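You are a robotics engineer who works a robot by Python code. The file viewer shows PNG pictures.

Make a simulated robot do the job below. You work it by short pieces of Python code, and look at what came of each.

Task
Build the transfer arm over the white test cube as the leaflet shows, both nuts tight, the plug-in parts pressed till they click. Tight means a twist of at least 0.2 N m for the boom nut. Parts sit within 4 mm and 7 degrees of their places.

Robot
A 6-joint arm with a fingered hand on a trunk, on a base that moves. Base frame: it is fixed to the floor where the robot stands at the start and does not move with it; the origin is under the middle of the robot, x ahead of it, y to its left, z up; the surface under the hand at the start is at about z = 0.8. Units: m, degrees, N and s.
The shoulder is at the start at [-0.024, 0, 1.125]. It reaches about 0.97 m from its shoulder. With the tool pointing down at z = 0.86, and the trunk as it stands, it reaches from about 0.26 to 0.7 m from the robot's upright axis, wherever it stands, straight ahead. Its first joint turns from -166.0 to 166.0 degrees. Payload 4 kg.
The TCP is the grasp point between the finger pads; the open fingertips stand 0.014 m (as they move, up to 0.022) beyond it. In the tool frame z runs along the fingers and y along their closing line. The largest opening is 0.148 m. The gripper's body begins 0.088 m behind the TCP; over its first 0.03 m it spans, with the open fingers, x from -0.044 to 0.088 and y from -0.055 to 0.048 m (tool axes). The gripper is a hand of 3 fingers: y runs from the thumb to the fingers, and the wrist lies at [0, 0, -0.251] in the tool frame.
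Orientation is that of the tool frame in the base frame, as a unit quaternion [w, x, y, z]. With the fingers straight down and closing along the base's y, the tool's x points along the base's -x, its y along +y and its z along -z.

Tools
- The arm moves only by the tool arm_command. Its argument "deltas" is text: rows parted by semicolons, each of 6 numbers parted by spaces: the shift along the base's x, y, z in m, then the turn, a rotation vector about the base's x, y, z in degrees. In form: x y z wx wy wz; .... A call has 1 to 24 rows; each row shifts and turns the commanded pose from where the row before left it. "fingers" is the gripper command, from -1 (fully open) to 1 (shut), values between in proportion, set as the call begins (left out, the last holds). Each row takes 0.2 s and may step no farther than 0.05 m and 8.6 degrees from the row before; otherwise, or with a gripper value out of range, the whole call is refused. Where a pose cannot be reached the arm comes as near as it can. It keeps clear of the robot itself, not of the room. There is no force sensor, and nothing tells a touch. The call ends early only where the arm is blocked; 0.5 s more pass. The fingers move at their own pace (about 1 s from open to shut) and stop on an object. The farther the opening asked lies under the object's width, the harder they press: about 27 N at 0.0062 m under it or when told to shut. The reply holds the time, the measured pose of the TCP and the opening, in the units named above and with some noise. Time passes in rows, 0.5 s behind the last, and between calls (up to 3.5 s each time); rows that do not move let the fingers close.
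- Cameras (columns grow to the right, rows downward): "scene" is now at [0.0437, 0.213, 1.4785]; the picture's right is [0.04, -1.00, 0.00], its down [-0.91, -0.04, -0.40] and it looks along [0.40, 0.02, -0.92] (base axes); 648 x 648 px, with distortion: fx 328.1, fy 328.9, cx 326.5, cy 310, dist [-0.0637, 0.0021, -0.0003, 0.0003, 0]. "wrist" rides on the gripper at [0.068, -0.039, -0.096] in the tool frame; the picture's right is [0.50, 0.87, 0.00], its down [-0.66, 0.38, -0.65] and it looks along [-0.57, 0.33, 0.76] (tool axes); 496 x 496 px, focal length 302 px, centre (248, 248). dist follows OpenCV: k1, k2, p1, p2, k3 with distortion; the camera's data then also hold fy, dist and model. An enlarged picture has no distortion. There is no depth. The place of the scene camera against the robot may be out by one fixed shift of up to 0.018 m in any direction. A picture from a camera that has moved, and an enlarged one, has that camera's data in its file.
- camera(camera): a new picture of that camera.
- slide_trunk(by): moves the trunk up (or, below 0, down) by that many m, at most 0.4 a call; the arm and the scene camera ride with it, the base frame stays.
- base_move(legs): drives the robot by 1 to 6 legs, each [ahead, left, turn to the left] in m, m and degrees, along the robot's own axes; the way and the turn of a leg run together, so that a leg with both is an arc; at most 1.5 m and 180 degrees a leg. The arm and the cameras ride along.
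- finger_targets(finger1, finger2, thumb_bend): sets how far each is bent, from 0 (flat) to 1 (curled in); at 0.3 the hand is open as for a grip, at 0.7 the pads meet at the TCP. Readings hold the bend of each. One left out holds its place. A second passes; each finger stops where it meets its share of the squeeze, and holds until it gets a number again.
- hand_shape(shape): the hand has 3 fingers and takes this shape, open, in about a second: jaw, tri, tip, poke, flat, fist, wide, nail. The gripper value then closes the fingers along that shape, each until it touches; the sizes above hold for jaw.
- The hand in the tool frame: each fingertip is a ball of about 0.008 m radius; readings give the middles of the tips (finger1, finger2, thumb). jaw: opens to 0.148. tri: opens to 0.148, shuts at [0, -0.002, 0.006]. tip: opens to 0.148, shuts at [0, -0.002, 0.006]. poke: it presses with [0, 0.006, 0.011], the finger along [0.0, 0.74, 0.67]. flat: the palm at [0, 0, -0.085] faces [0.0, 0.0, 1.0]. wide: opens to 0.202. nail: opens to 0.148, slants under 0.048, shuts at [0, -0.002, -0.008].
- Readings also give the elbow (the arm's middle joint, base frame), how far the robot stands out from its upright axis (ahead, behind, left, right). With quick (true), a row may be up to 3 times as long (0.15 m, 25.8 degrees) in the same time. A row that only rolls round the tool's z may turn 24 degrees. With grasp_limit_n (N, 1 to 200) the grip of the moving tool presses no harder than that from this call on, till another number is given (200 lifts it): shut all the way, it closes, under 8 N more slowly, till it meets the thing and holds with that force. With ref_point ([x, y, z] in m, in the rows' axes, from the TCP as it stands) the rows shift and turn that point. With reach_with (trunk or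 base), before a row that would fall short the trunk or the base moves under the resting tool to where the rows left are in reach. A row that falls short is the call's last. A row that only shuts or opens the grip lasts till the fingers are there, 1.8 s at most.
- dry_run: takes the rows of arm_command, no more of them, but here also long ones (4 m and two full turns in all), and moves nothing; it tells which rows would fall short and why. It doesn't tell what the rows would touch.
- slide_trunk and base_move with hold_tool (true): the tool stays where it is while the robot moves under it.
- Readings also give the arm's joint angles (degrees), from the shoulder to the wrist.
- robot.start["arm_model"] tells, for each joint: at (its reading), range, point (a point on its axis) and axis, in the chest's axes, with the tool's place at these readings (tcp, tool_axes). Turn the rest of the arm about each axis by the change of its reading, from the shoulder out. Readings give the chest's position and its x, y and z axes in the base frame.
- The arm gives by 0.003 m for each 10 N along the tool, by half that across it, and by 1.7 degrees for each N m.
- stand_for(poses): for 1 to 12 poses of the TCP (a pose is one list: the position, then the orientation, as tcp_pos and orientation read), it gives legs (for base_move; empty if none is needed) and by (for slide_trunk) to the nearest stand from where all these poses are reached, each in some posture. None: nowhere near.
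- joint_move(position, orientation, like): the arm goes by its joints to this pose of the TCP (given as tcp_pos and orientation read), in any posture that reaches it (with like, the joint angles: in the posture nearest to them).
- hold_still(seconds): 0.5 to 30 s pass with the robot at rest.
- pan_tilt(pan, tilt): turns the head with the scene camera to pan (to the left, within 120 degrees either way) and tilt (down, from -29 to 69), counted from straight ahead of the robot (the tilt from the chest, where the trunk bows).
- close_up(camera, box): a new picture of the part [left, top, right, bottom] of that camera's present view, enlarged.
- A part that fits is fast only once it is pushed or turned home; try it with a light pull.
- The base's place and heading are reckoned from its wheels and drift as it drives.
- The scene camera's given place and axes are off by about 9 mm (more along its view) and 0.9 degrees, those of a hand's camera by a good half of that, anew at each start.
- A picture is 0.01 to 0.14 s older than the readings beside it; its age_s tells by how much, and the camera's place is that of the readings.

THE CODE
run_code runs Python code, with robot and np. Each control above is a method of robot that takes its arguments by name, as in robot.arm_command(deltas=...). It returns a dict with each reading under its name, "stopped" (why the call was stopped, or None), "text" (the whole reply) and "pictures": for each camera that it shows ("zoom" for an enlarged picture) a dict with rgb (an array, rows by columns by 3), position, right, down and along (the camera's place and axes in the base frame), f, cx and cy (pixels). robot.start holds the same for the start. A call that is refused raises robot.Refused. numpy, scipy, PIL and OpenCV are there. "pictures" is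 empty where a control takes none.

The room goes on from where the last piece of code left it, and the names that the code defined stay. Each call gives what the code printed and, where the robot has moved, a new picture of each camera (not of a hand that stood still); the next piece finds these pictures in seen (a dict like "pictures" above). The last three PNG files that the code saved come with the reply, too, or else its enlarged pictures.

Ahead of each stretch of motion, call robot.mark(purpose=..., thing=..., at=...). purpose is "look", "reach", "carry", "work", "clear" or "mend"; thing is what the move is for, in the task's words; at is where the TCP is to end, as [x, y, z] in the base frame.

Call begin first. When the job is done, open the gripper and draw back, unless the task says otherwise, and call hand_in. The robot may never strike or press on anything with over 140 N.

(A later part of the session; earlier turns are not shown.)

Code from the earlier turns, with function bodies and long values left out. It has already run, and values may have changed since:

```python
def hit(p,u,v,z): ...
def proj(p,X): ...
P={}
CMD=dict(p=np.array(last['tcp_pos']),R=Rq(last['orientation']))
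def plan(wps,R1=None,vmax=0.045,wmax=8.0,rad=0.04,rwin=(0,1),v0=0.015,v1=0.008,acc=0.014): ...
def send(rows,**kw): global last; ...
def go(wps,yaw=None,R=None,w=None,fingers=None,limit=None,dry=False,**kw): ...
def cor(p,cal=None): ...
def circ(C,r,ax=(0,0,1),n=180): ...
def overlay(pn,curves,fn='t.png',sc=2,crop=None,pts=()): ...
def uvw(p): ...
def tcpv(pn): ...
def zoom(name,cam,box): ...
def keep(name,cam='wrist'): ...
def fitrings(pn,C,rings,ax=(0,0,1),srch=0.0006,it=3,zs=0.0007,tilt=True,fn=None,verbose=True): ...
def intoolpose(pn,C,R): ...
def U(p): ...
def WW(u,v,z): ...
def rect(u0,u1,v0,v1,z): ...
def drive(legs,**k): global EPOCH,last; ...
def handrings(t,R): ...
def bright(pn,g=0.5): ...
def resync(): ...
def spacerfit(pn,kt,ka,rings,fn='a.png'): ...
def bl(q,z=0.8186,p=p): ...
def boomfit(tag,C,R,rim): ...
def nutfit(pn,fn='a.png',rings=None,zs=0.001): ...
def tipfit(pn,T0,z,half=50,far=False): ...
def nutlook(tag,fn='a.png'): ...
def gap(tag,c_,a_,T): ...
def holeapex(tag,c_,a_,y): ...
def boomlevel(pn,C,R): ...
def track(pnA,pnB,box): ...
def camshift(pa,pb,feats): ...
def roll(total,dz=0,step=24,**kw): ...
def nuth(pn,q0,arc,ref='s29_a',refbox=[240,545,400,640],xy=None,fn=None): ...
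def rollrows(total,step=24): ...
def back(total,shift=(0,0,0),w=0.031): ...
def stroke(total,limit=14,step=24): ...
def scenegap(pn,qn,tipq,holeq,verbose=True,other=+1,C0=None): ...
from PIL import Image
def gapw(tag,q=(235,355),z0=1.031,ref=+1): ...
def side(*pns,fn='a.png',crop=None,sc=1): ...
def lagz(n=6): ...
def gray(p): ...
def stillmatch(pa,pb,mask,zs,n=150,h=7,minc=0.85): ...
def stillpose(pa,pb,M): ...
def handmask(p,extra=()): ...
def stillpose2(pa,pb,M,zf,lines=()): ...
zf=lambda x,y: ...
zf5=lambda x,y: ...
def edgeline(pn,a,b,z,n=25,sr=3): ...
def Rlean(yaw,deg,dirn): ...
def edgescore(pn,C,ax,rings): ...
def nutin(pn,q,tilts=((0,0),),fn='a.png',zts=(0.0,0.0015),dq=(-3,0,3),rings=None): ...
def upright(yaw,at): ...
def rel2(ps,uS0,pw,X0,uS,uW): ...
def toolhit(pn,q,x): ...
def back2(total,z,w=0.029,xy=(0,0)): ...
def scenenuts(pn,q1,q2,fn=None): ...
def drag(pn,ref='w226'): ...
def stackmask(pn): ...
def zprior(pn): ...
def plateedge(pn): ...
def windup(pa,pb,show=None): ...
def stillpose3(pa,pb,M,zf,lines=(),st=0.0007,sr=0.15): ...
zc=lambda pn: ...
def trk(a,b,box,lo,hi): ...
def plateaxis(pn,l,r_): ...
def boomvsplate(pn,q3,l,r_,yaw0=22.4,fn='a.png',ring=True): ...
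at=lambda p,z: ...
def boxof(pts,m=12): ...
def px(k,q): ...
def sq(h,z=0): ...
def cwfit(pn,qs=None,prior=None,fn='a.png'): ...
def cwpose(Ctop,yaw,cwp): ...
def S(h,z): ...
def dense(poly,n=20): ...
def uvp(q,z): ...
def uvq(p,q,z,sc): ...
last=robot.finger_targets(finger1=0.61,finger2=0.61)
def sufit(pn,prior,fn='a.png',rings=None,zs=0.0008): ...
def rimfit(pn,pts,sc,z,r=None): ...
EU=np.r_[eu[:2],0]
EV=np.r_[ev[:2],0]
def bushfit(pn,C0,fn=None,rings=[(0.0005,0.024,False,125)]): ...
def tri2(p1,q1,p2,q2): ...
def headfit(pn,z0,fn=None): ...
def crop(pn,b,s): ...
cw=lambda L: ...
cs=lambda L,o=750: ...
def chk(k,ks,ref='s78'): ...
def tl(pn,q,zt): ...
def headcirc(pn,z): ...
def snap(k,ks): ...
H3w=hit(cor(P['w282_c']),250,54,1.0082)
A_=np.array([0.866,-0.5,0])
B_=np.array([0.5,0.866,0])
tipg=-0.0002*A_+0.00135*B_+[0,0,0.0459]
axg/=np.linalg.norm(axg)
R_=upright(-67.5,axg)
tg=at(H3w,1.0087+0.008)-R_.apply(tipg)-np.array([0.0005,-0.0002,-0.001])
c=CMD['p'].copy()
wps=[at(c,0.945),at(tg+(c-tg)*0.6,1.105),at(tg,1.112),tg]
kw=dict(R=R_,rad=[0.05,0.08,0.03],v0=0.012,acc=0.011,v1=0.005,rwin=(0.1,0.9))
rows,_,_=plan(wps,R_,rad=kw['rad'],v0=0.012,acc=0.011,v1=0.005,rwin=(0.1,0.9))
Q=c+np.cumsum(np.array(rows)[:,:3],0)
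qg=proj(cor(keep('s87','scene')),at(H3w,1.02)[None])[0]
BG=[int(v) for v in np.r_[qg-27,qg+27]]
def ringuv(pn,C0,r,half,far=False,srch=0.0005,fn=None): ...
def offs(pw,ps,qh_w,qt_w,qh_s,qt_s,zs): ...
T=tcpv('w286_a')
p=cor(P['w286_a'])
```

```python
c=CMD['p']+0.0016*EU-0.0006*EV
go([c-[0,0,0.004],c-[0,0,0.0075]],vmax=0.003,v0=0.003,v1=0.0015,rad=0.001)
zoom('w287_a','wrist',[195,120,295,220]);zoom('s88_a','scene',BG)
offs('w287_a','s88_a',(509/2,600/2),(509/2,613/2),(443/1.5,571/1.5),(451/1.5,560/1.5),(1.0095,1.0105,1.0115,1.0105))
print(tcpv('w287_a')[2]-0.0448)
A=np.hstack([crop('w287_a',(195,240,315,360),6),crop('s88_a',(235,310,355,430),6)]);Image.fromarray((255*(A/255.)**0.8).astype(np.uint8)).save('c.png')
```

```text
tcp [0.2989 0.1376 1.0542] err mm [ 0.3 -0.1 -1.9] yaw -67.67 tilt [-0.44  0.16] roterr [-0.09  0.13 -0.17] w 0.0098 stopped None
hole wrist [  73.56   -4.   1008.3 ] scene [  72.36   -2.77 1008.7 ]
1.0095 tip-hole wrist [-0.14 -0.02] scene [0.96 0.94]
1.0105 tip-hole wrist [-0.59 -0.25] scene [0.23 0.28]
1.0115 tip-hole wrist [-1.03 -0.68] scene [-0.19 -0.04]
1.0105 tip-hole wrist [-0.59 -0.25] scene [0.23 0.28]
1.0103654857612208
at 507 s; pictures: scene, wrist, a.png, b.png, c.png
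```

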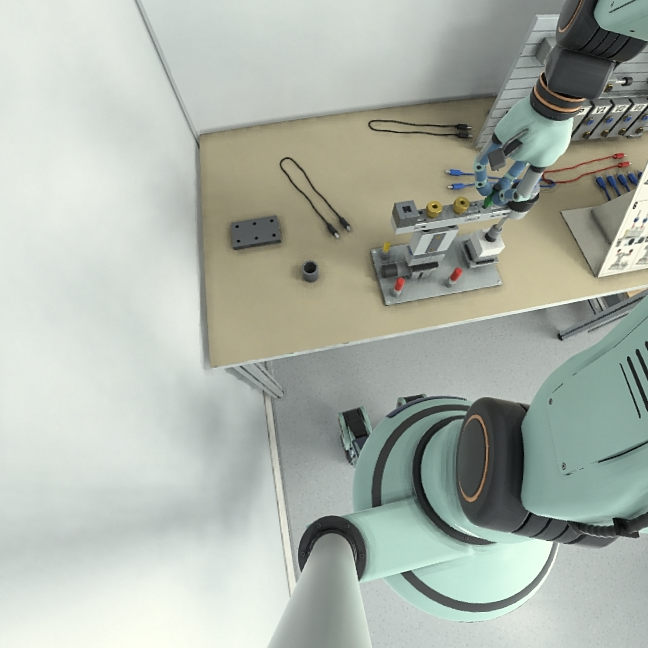

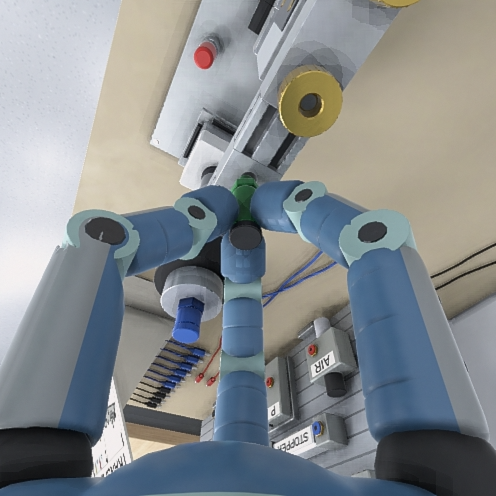

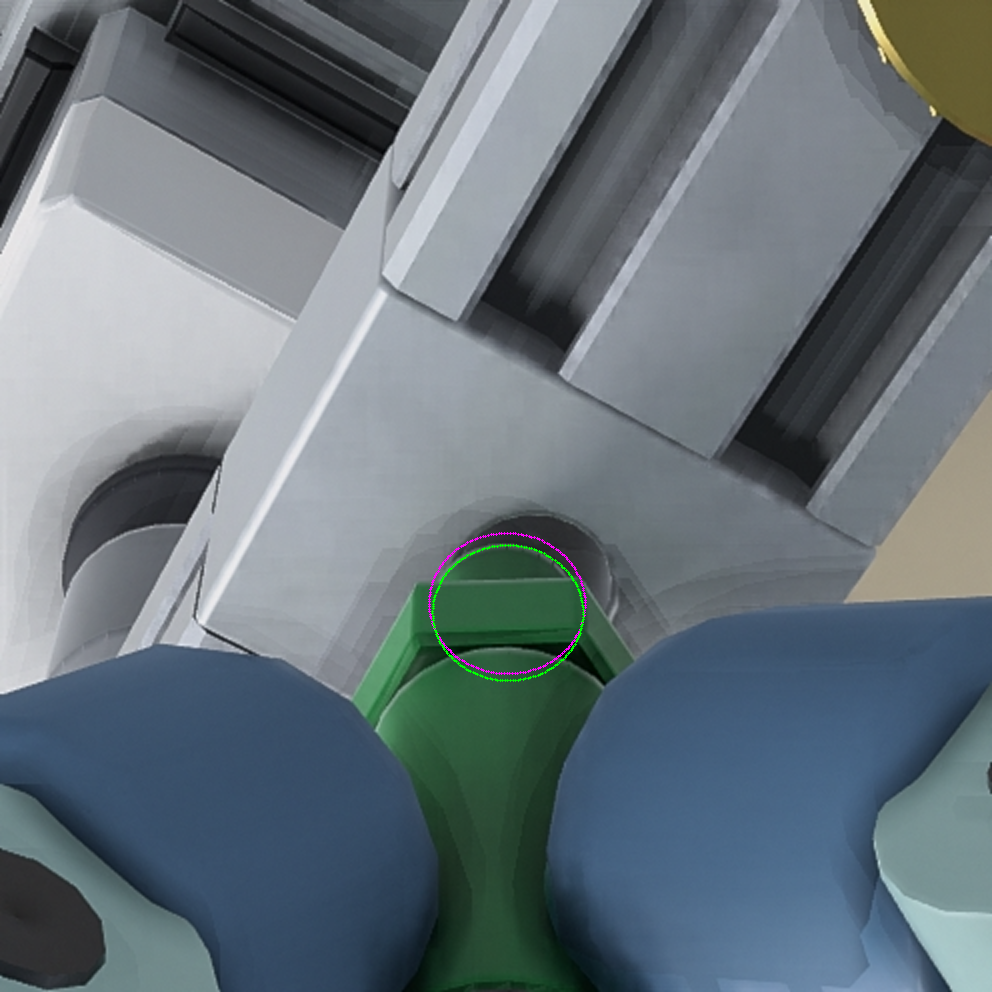

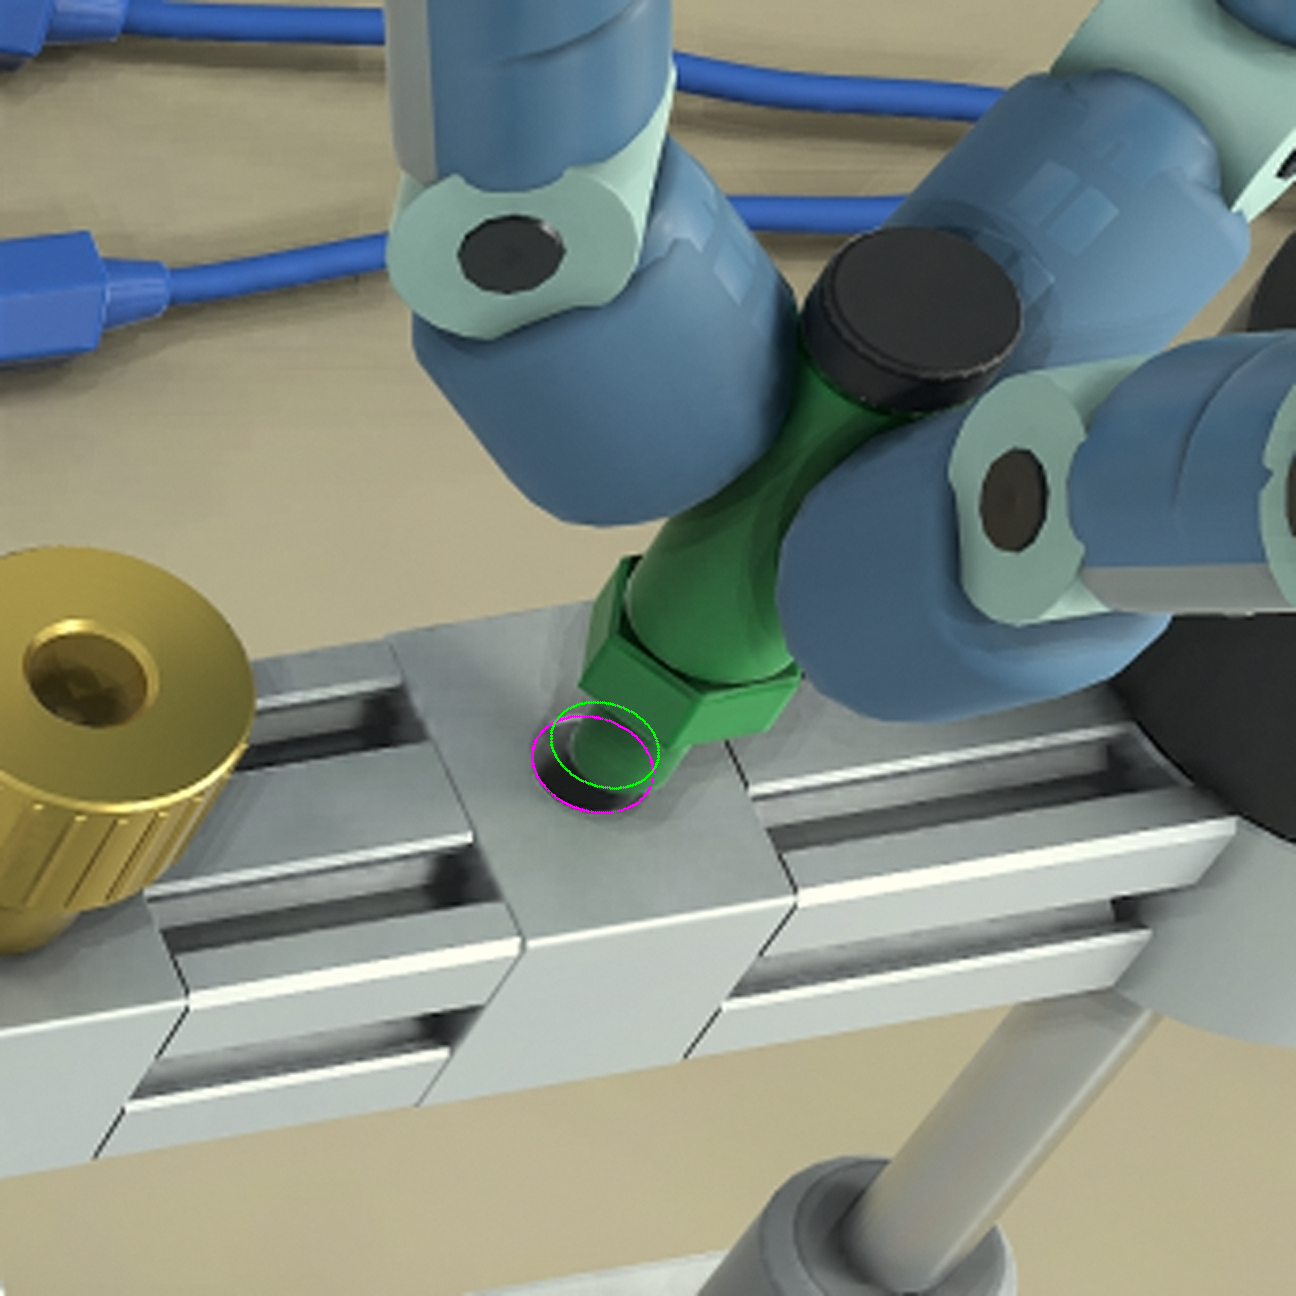

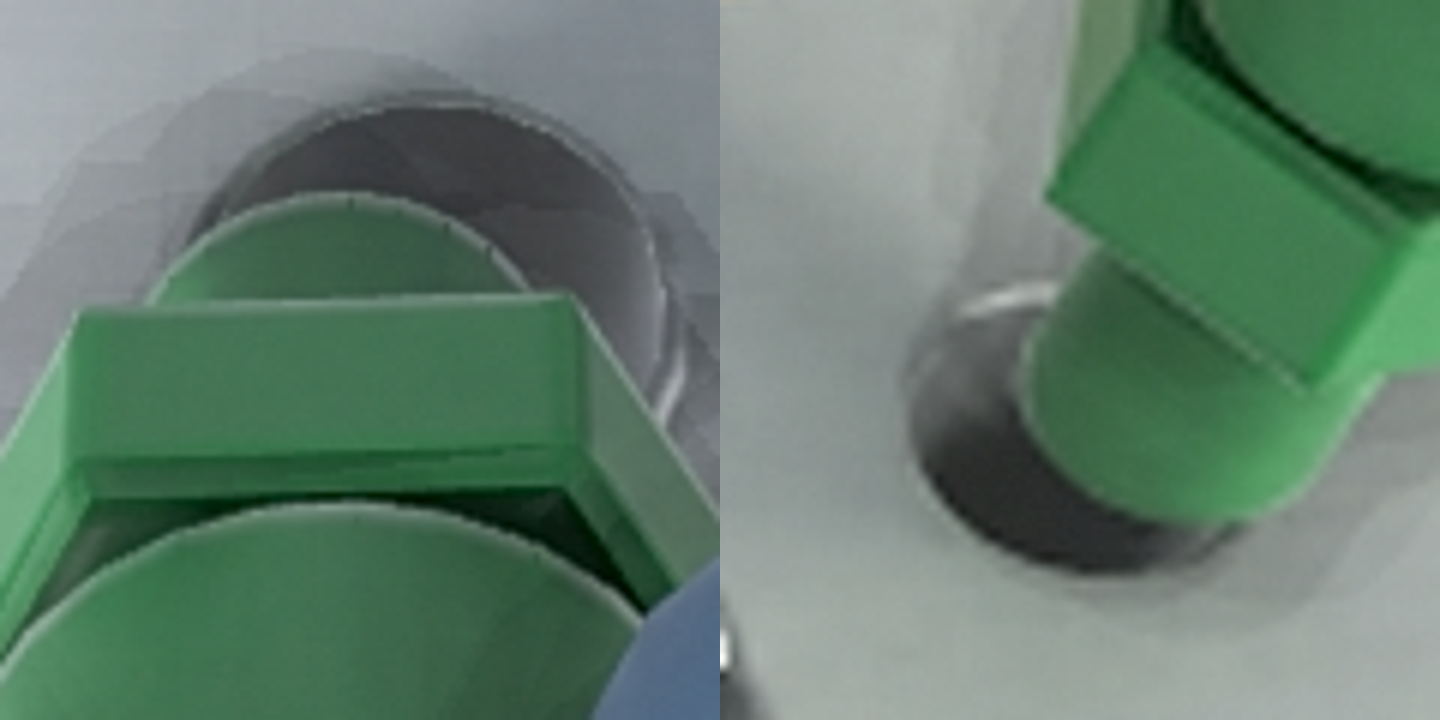

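```python
cw=lambda L:[(195+x/6,240+y/6) for x,y in L];cs=lambda L:[(235+(x-720)/6,310+y/6) for x,y in L]
hw=cw([(215,222),(290,140),(360,112),(435,103),(520,122),(600,180),(650,260),(665,335)]);tw=cw([(147,302),(200,235),(270,202),(335,192),(410,205),(480,243),(527,290)])
hs=cs([(905,385),(915,450),(960,520),(1030,565),(1110,578),(1190,560),(1240,525),(955,303)]);ts=cs([(1025,385),(1040,435),(1090,487),(1160,518),(1230,522),(1290,500),(1035,340)])
a=rimfit('w287_a',hw,1,1.0083,0.0042);b=rimfit('s88_a',hs,1,1.0087,0.0045);print(a,b,rimfit('w287_a',hw,1,1.0083),rimfit('s88_a',hs,1,1.0087))
for z in (1.0095,1.0105,1.0115,1.0125):print(z,'wrist',rimfit('w287_a',tw,1,z,0.004)[0]-a[0],'scene',rimfit('s88_a',ts,1,z,0.004)[0]-b[0])
print(np.round((tcpv('w286_a')-P['w286_a']['cmd'])*1e3,2),np.round((tcpv('w287_a')-P['w287_a']['cmd'])*1e3,2))
```

```text
(array([72.02, -3.28]), np.float64(4.2), np.float64(0.05)) (array([72.27, -2.77]), np.float64(4.5), np.float64(0.1)) (array([72.09, -3.26]), np.float64(4.26), np.float64(0.04)) (array([72.35, -2.73]), np.float64(4.58), np.float64(0.1))
1.0095 wrist [ 1.53 -0.91] scene [ 2.33 -0.05]
1.0105 wrist [ 1.08 -1.14] scene [ 1.59 -0.71]
1.0115 wrist [ 0.63 -1.38] scene [ 0.84 -1.38]
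1.0125 wrist [ 0.17 -1.61] scene [ 0.09 -2.04]
[ 0.74 -0.07 -1.34] [ 0.22 -0.01 -0.91]
at 507 s; pictures: none, as the robot has not moved
```

```python
d=-0.0006*EU+0.0013*EV+[0,0,-0.001]
send([list(d*0.6)+[0,0,0],list(d*0.4)+[0,0,0]])
def near(k,ks):
    zoom(f'w{k}_a','wrist',[195,120,295,220]);zoom(f'w{k}_b','wrist',[195,160,295,260]);zoom(f's{ks}_a','scene',BG);zoom(f's{ks}_b','scene',[430,130,570,270])
    A=np.hstack([crop(f'w{k}_a',(195,240,315,360),6),crop(f's{ks}_a',(235,310,355,430),6)]);Image.fromarray((255*(A/255.)**0.8).astype(np.uint8)).save('a.png')
    f=lambda t:np.round(t,1).tolist()
    print('in hand: cap',f(track('w286_b',f'w{k}_b',(170,290,330,450))),'hex',f(track('w286_b',f'w{k}_b',(205,90,305,135))),'| scene nut',f(track('s87_a',f's{ks}_a',(5,280,125,400))),'block',f(track('s87_a',f's{ks}_a',(215,440,420,560))),'cube',f(track('s87_b',f's{ks}_b',(140,520,300,640))))
    print(last['fingertips'],'off',np.round((tcpv(f'w{k}_a')-CMD['p'])*1e3,2))
near(288,89)
```

```text
tcp [0.2999 0.1396 1.0517] err mm [ 0.4  0.8 -3.4] yaw -67.67 tilt [-0.44  0.16] roterr [-0.09  0.13 -0.17] w 0.0097 stopped None
in hand: cap [1.5, 1.4] hex [-2.4, -0.1] | scene nut [-0.4, -0.4] block [-0.4, -0.3] cube [-0.1, -0.0]
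[[0.0107, 0.006, 0.0049], [-0.0093, 0.0059, 0.0044], [0.0001, -0.011, 0.0047]] off [ 0.27  0.15 -1.11]
at 507 s; pictures: scene, wrist, a.png
```

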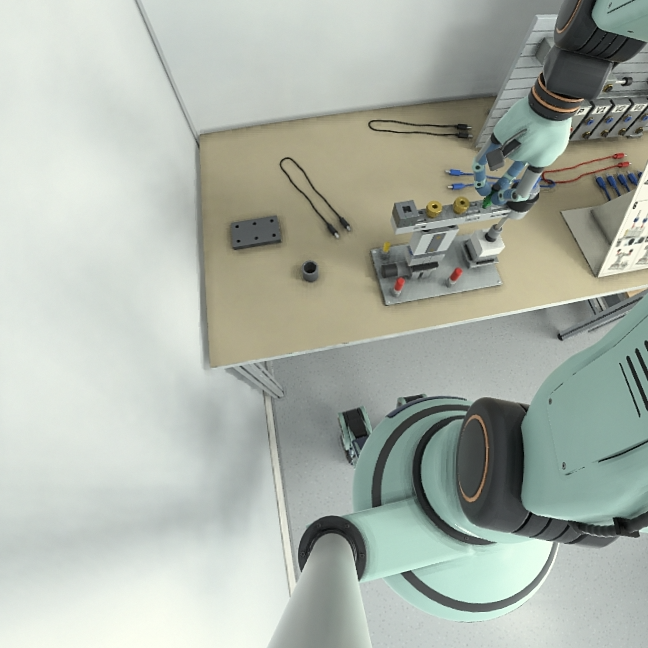

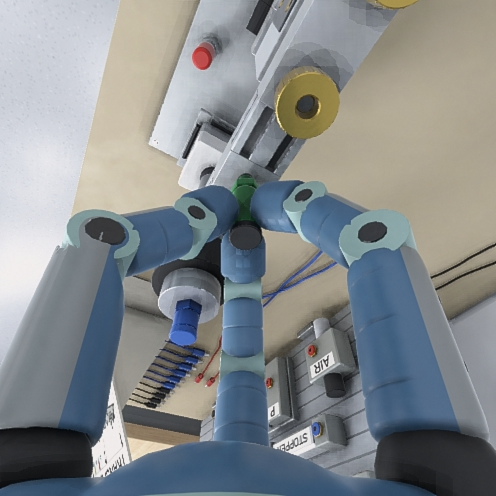

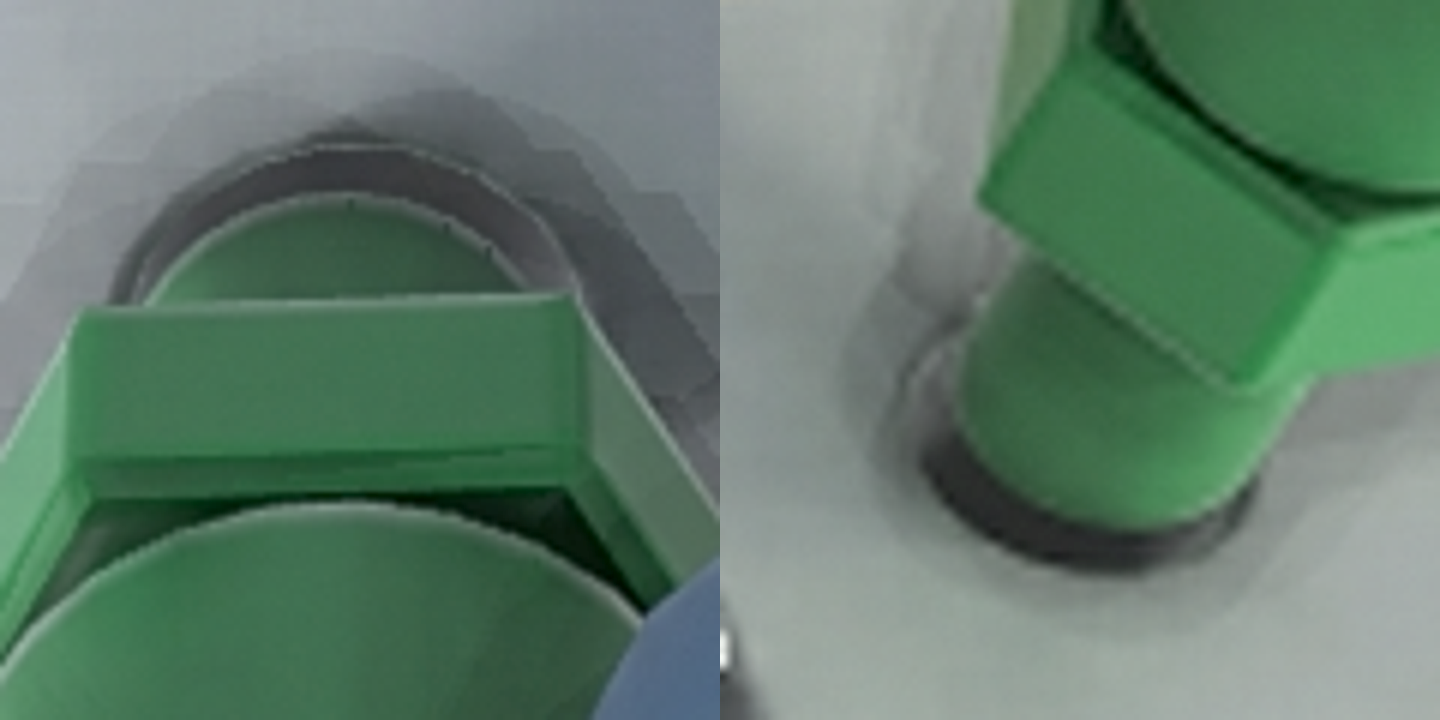

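```python
d=0.00015*EU+0.00015*EV
send([list(d+[0,0,-0.001])+[0,0,0],[0,0,-0.0015,0,0,0],[0,0,-0.0015,0,0,0],[0,0,-0.001,0,0,0]])
near(289,90)
```

```text
tcp [0.3014 0.1388 1.0466] err mm [ 1.7  0.1 -3.5] yaw -67.67 tilt [-0.44  0.16] roterr [-0.09  0.13 -0.17] w 0.0094 stopped None
in hand: cap [0.4, 1.8] hex [-2.6, -0.3] | scene nut [-0.6, -0.1] block [-0.2, -0.8] cube [-0.0, -0.0]
[[0.0107, 0.006, 0.0049], [-0.0093, 0.0059, 0.0044], [0.0001, -0.011, 0.0047]] off [ 0.62 -0.05 -1.34]
at 508 s; pictures: scene, wrist, a.png
```

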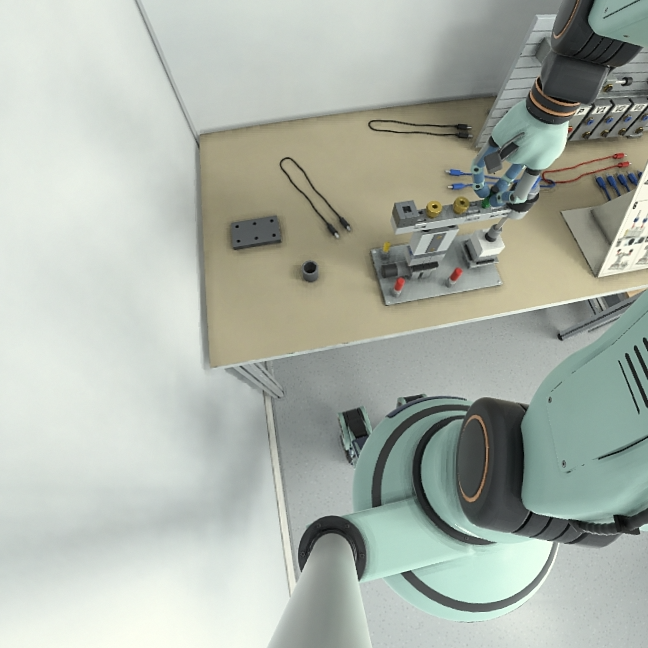

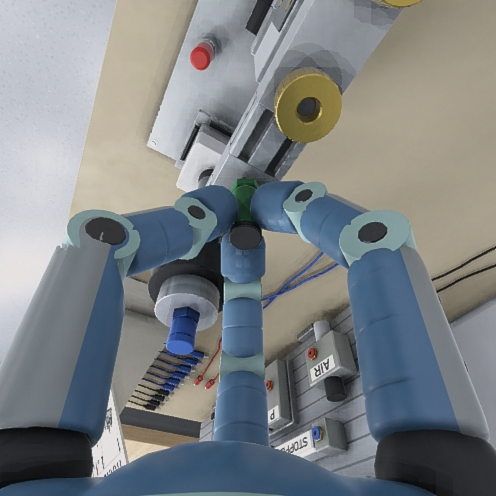

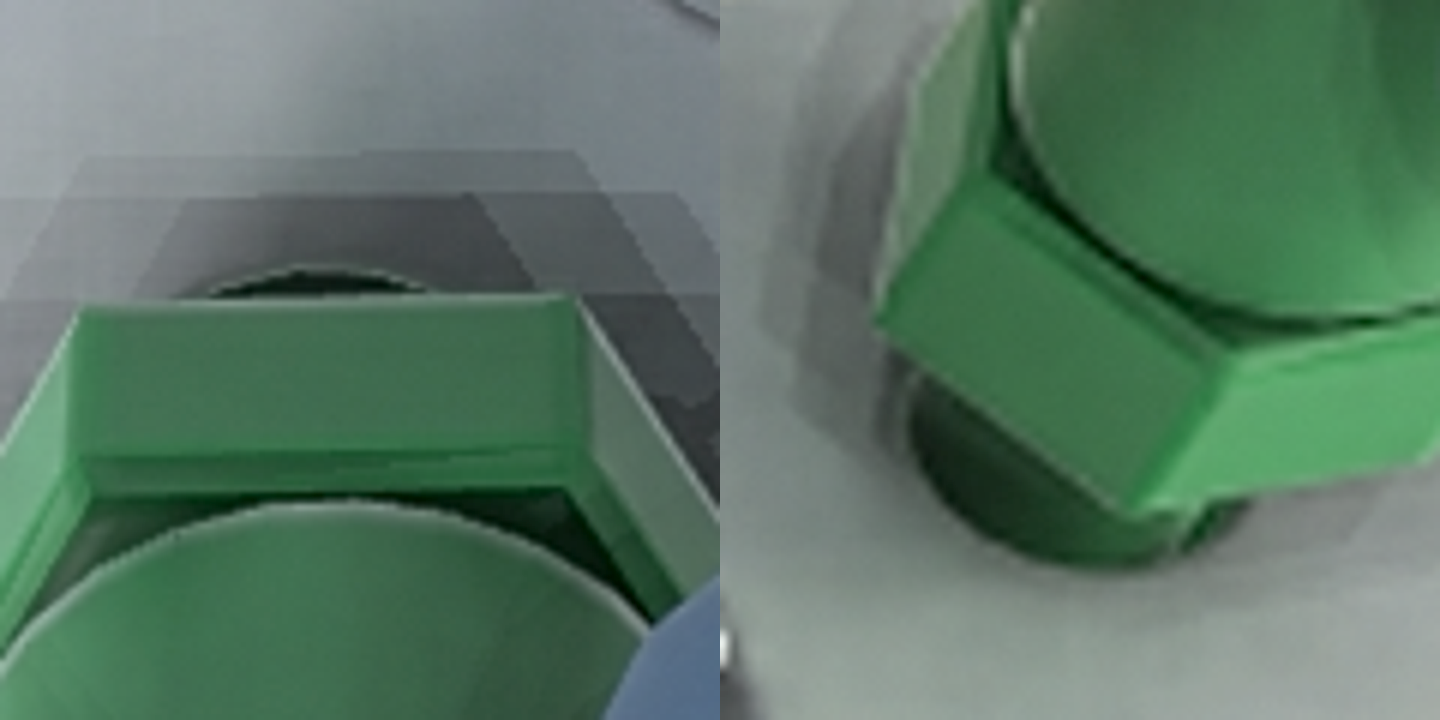

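```python
c=CMD['p'].copy();cs0=c-[0,0,0.006]
robot.mark(purpose='work',thing='green plug',at=(cs0-[0,0,0.0065]).tolist())
go([cs0],vmax=0.002,v0=0.002,v1=0.001)
near(290,91)
side('s90_a','s91_a',fn='b.png',sc=1.2);side('w290_a',fn='c.png',sc=2)
```

```text
tcp [0.3008 0.1392 1.0438] err mm [ 1.1  0.5 -0.3] yaw -67.67 tilt [-0.38  0.26] roterr [ 0.01  0.06 -0.17] w 0.0097 stopped None
in hand: cap [-0.8, 2.1] hex [-3.1, 5.4] | scene nut [6.1, -1.8] block [2.9, -1.1] cube [-0.1, -0.1]
[[0.0107, 0.006, 0.0049], [-0.0097, 0.0049, 0.0052], [0.0001, -0.011, 0.0047]] off [ 0.19 -0.1  -0.22]
at 510 s; pictures: scene, wrist, a.png, b.png, c.png
```

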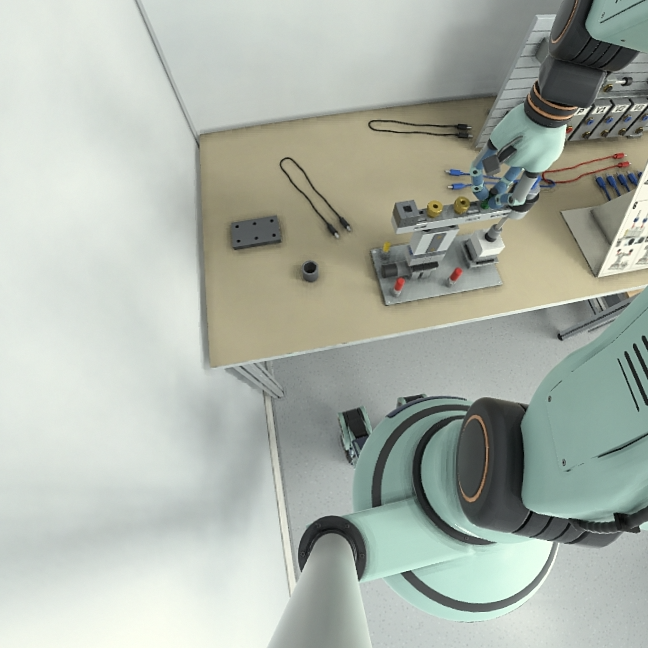

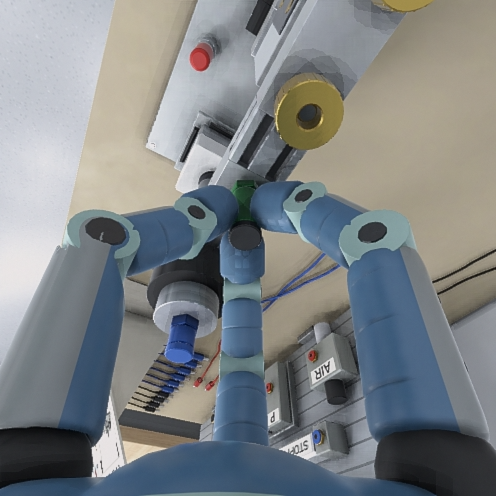

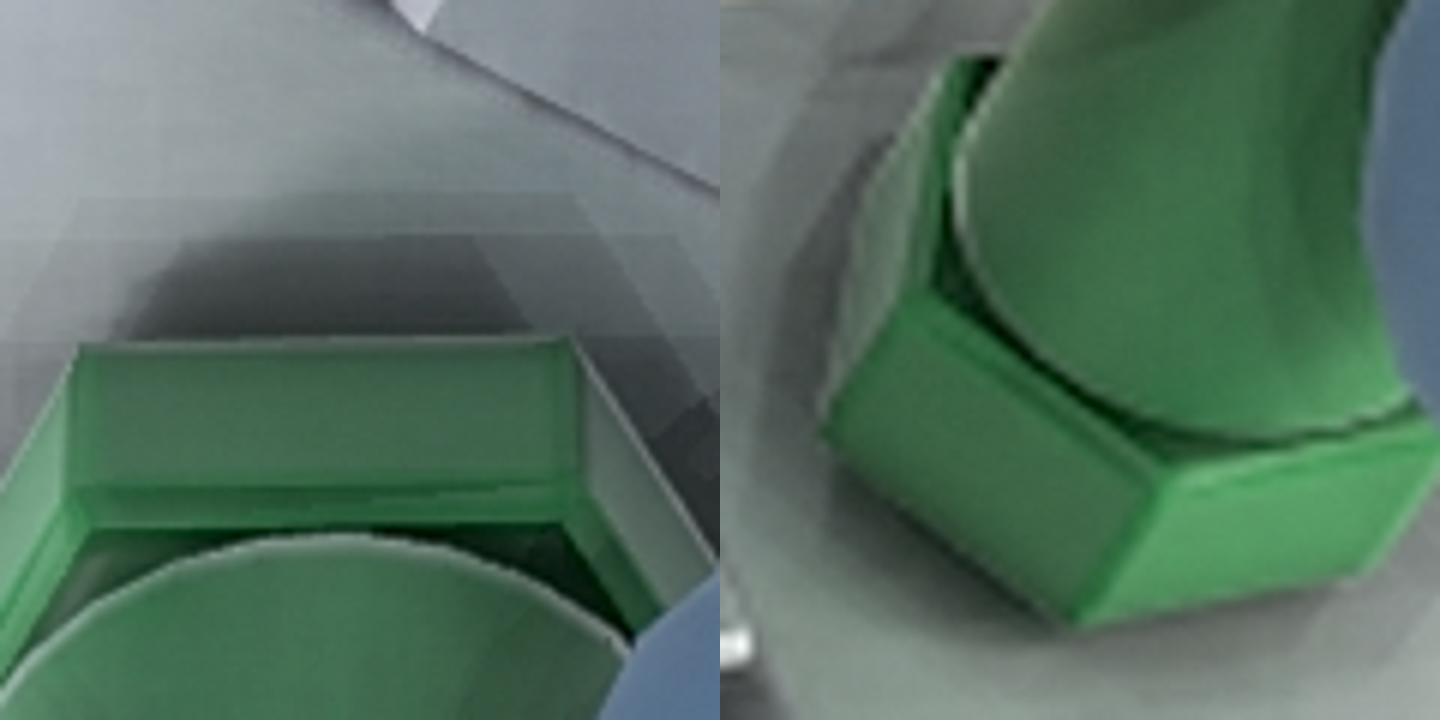

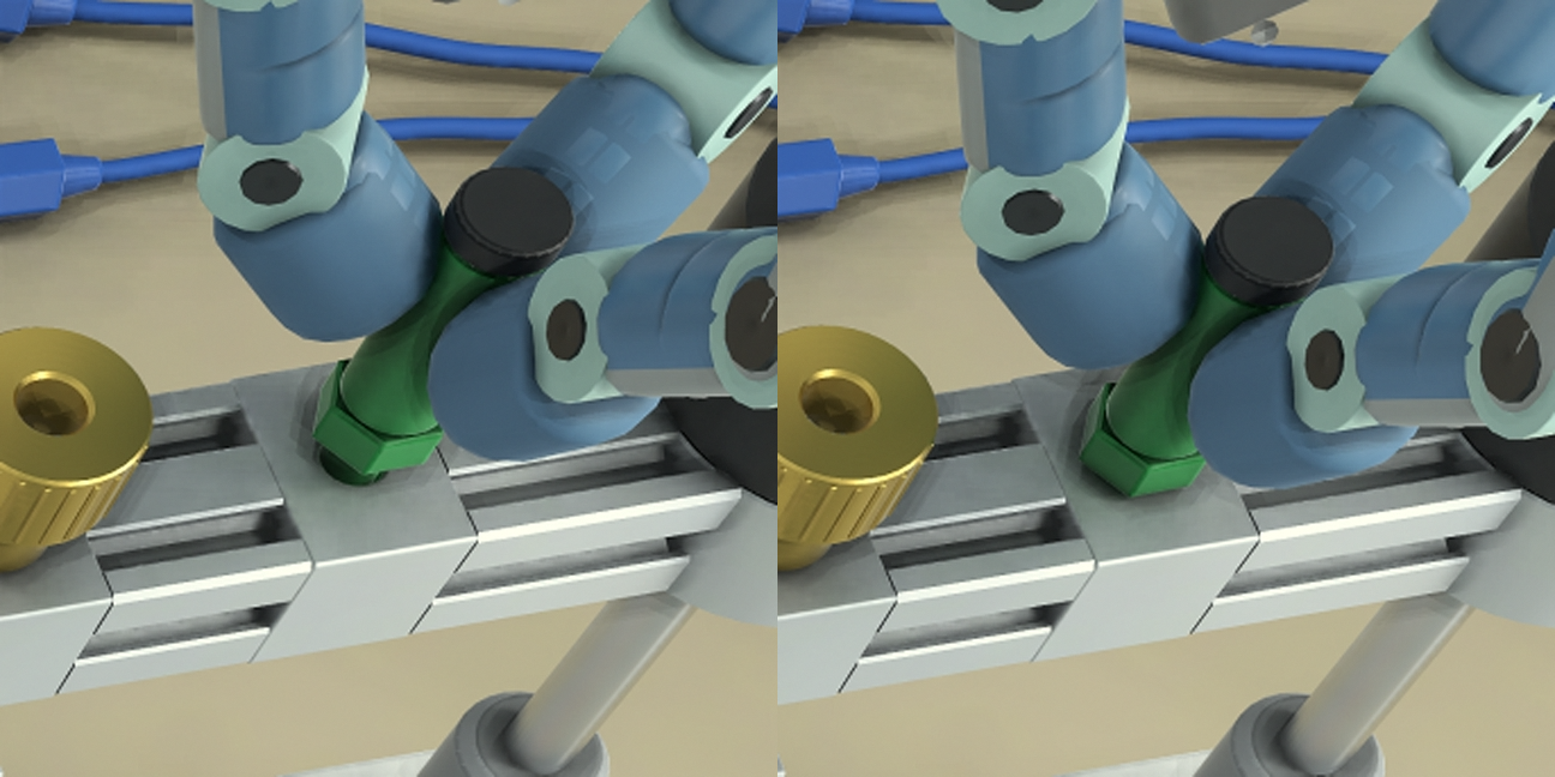

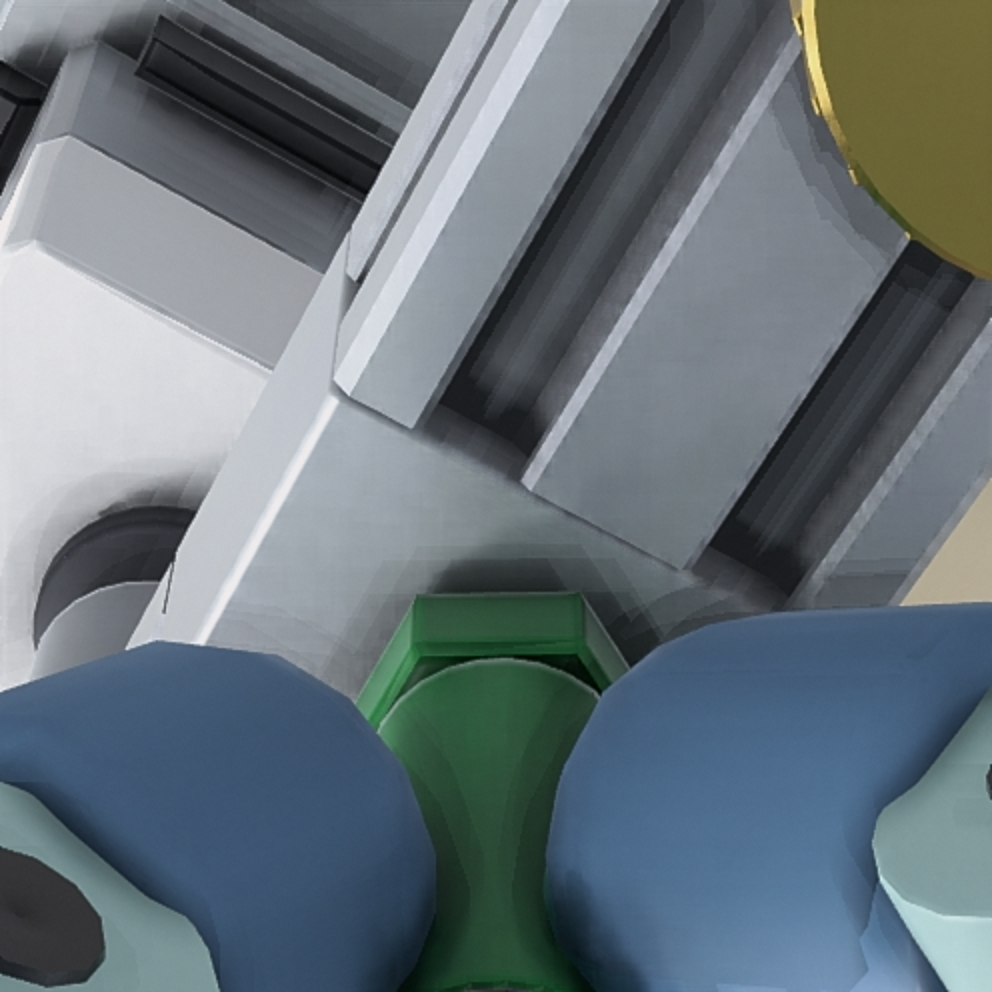

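```python
def gap(ps,corners,ref='s87_a'):
    pS=cor(P[ps]);Q=np.array([uvw(hit(pS,235+(x-720)/6,310+y/6,1.0087))[:2]*1e3 for x,y in corners]);ctr=Q[0]+Q[2]-Q[1]
    sh=np.array(track(ref,ps,(215,440,420,560)));h=uvw(hit(pS,443.5/1.5+sh[0],572/1.5+sh[1],1.0087))[:2]*1e3
    d=(uvw(hit(pS,*proj(pS,at(H3w,1.0097)[None])[0],1.0087))-uvw(at(H3w,1.0087)))[:2]*1e3
    print('sides',np.round([np.linalg.norm(Q[0]-Q[1]),np.linalg.norm(Q[2]-Q[1])],2),'offset',np.round(ctr-h,2),'per mm',np.round(d,2),'gap mm %.2f'%((ctr-h)@d/(d@d)))
gap('s90_a',[(875,322),(1128,517),(1420,465)]);gap('s91_a',[(820,437),(1078,627),(1365,575)])
```

```text
sides [8.08 7.79] offset [3.88 4.01] per mm [0.75 0.67] gap mm 5.54
sides [8.04 7.65] offset [0.55 1.02] per mm [0.75 0.67] gap mm 1.09
at 510 s; pictures: none, as the robot has not moved
```

```python
go([cs0+0.0012*EU-[0,0,0.0065]],vmax=0.002,v0=0.002,v1=0.001)
near(291,92)
side('s91_a','s92_a',fn='b.png',sc=1.2)
```

```text
tcp [0.301  0.1377 1.0403] err mm [0.8 0.1 2.7] yaw -67.67 tilt [-0.13  0.22] roterr [-0.02 -0.19 -0.17] w 0.0106 stopped None
in hand: cap [0.3, 18.8] hex [0.2, 10.8] | scene nut [10.0, -7.8] block [3.7, -5.4] cube [-0.8, -0.7]
[[0.0102, 0.0056, 0.0049], [-0.0099, 0.0059, 0.0049], [0.0006, -0.0103, 0.005]] off [0.35 0.09 1.1 ]
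at 511 s; pictures: scene, wrist, a.png, b.png
```

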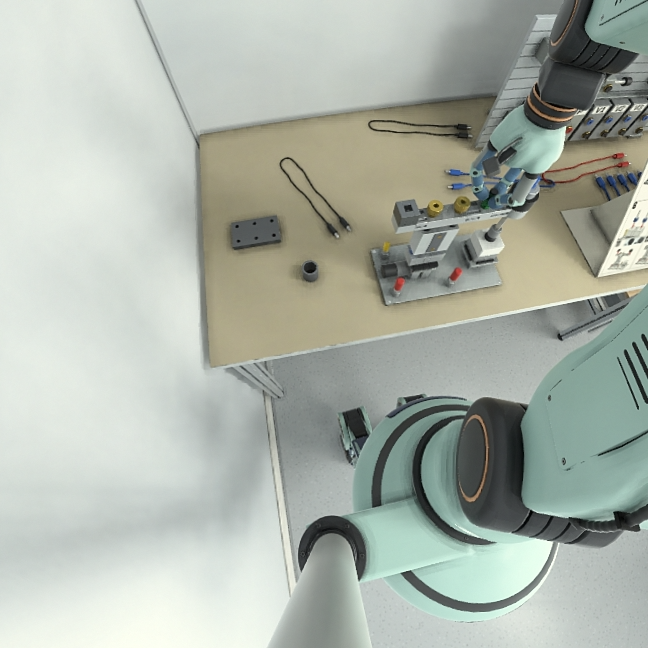

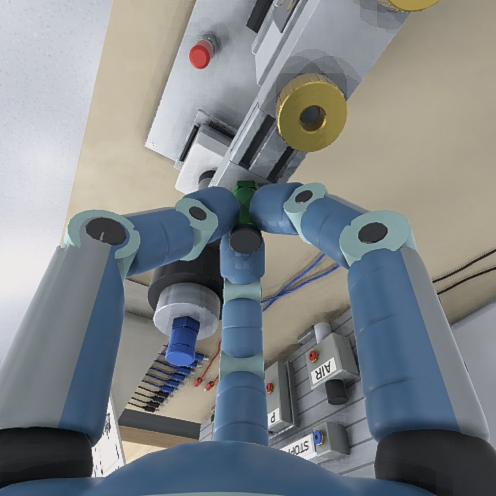

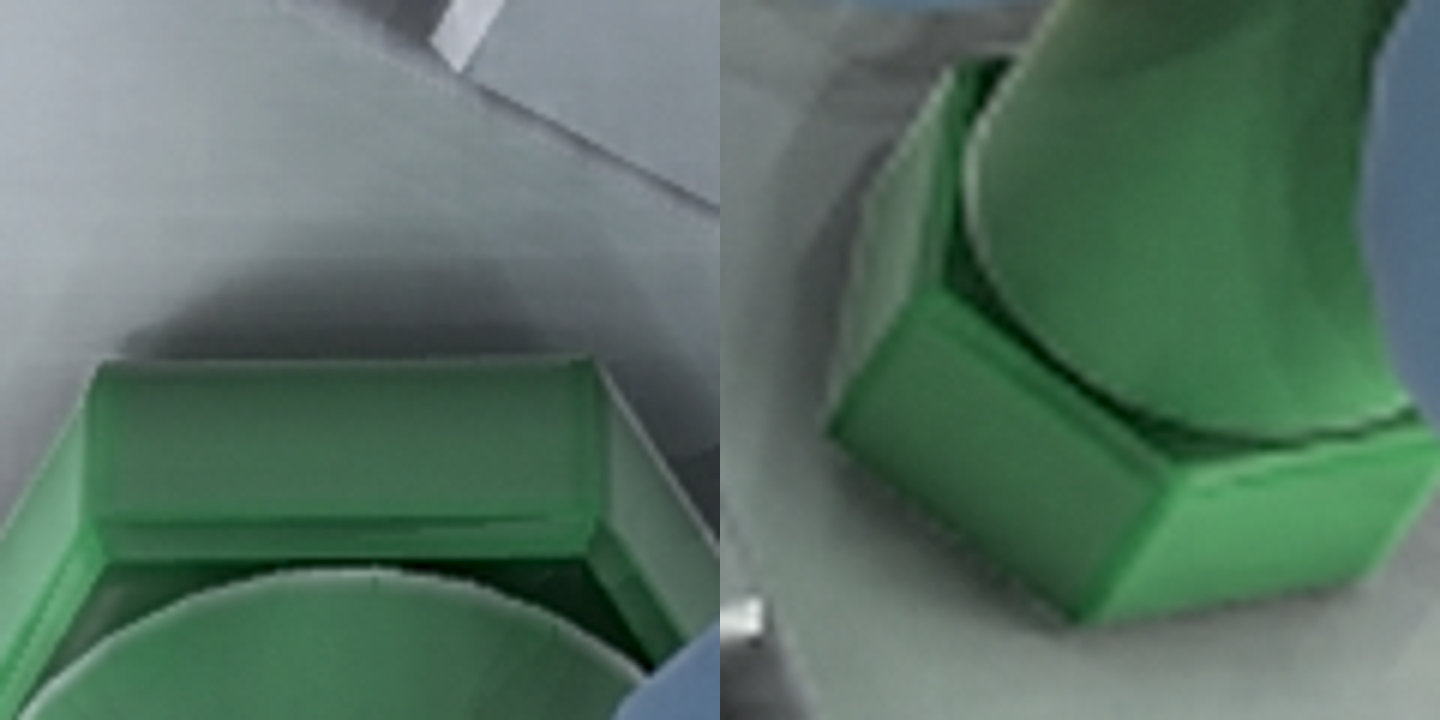

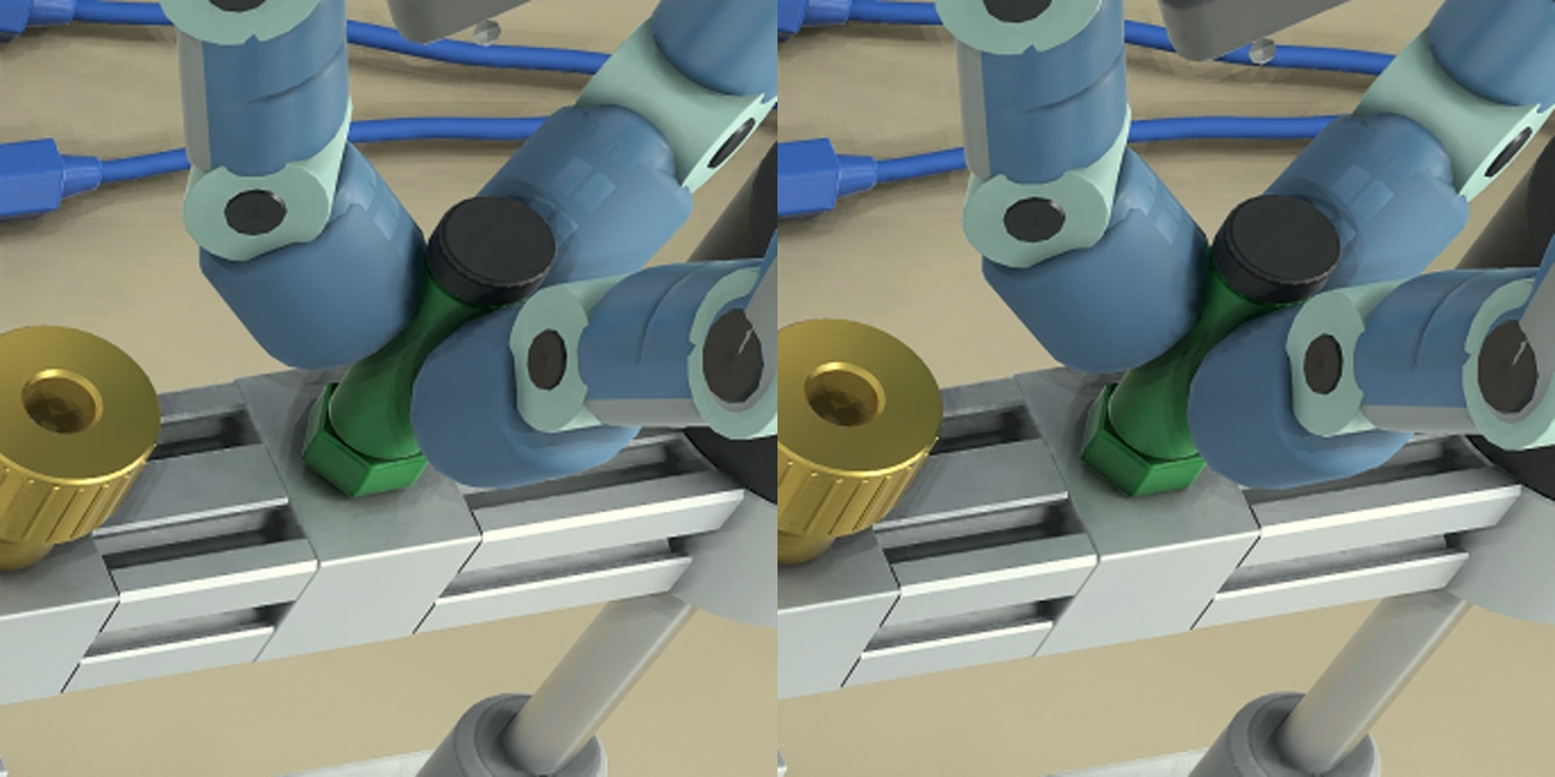

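```python
gap('s92_a',[(827,435),(1085,625),(1370,575)])
go([cs0+[0,0,0.0003],cs0+[0,0,0.0027]],vmax=0.0025,v0=0.0025,v1=0.0008,rad=0.001)
near(292,93)
side('s92_a','s93_a',fn='b.png',sc=1.2)
```

```text
sides [8.05 7.58] offset [0.25 0.28] per mm [0.75 0.67] gap mm 0.37
tcp [0.3008 0.1394 1.0421] err mm [ 1.1  0.7 -4.7] yaw -67.57 tilt [-0.54  0.22] roterr [-0.02  0.22 -0.07] w 0.0096 stopped None
in hand: cap [0.2, -0.1] hex [-0.4, -0.5] | scene nut [1.0, -1.7] block [0.1, -4.7] cube [0.5, 0.1]
[[0.0109, 0.0057, 0.005], [-0.0099, 0.0059, 0.0049], [-0.0004, -0.0119, 0.0055]] off [ 0.47  0.28 -1.7 ]
at 512 s; pictures: scene, wrist, a.png, b.png
```

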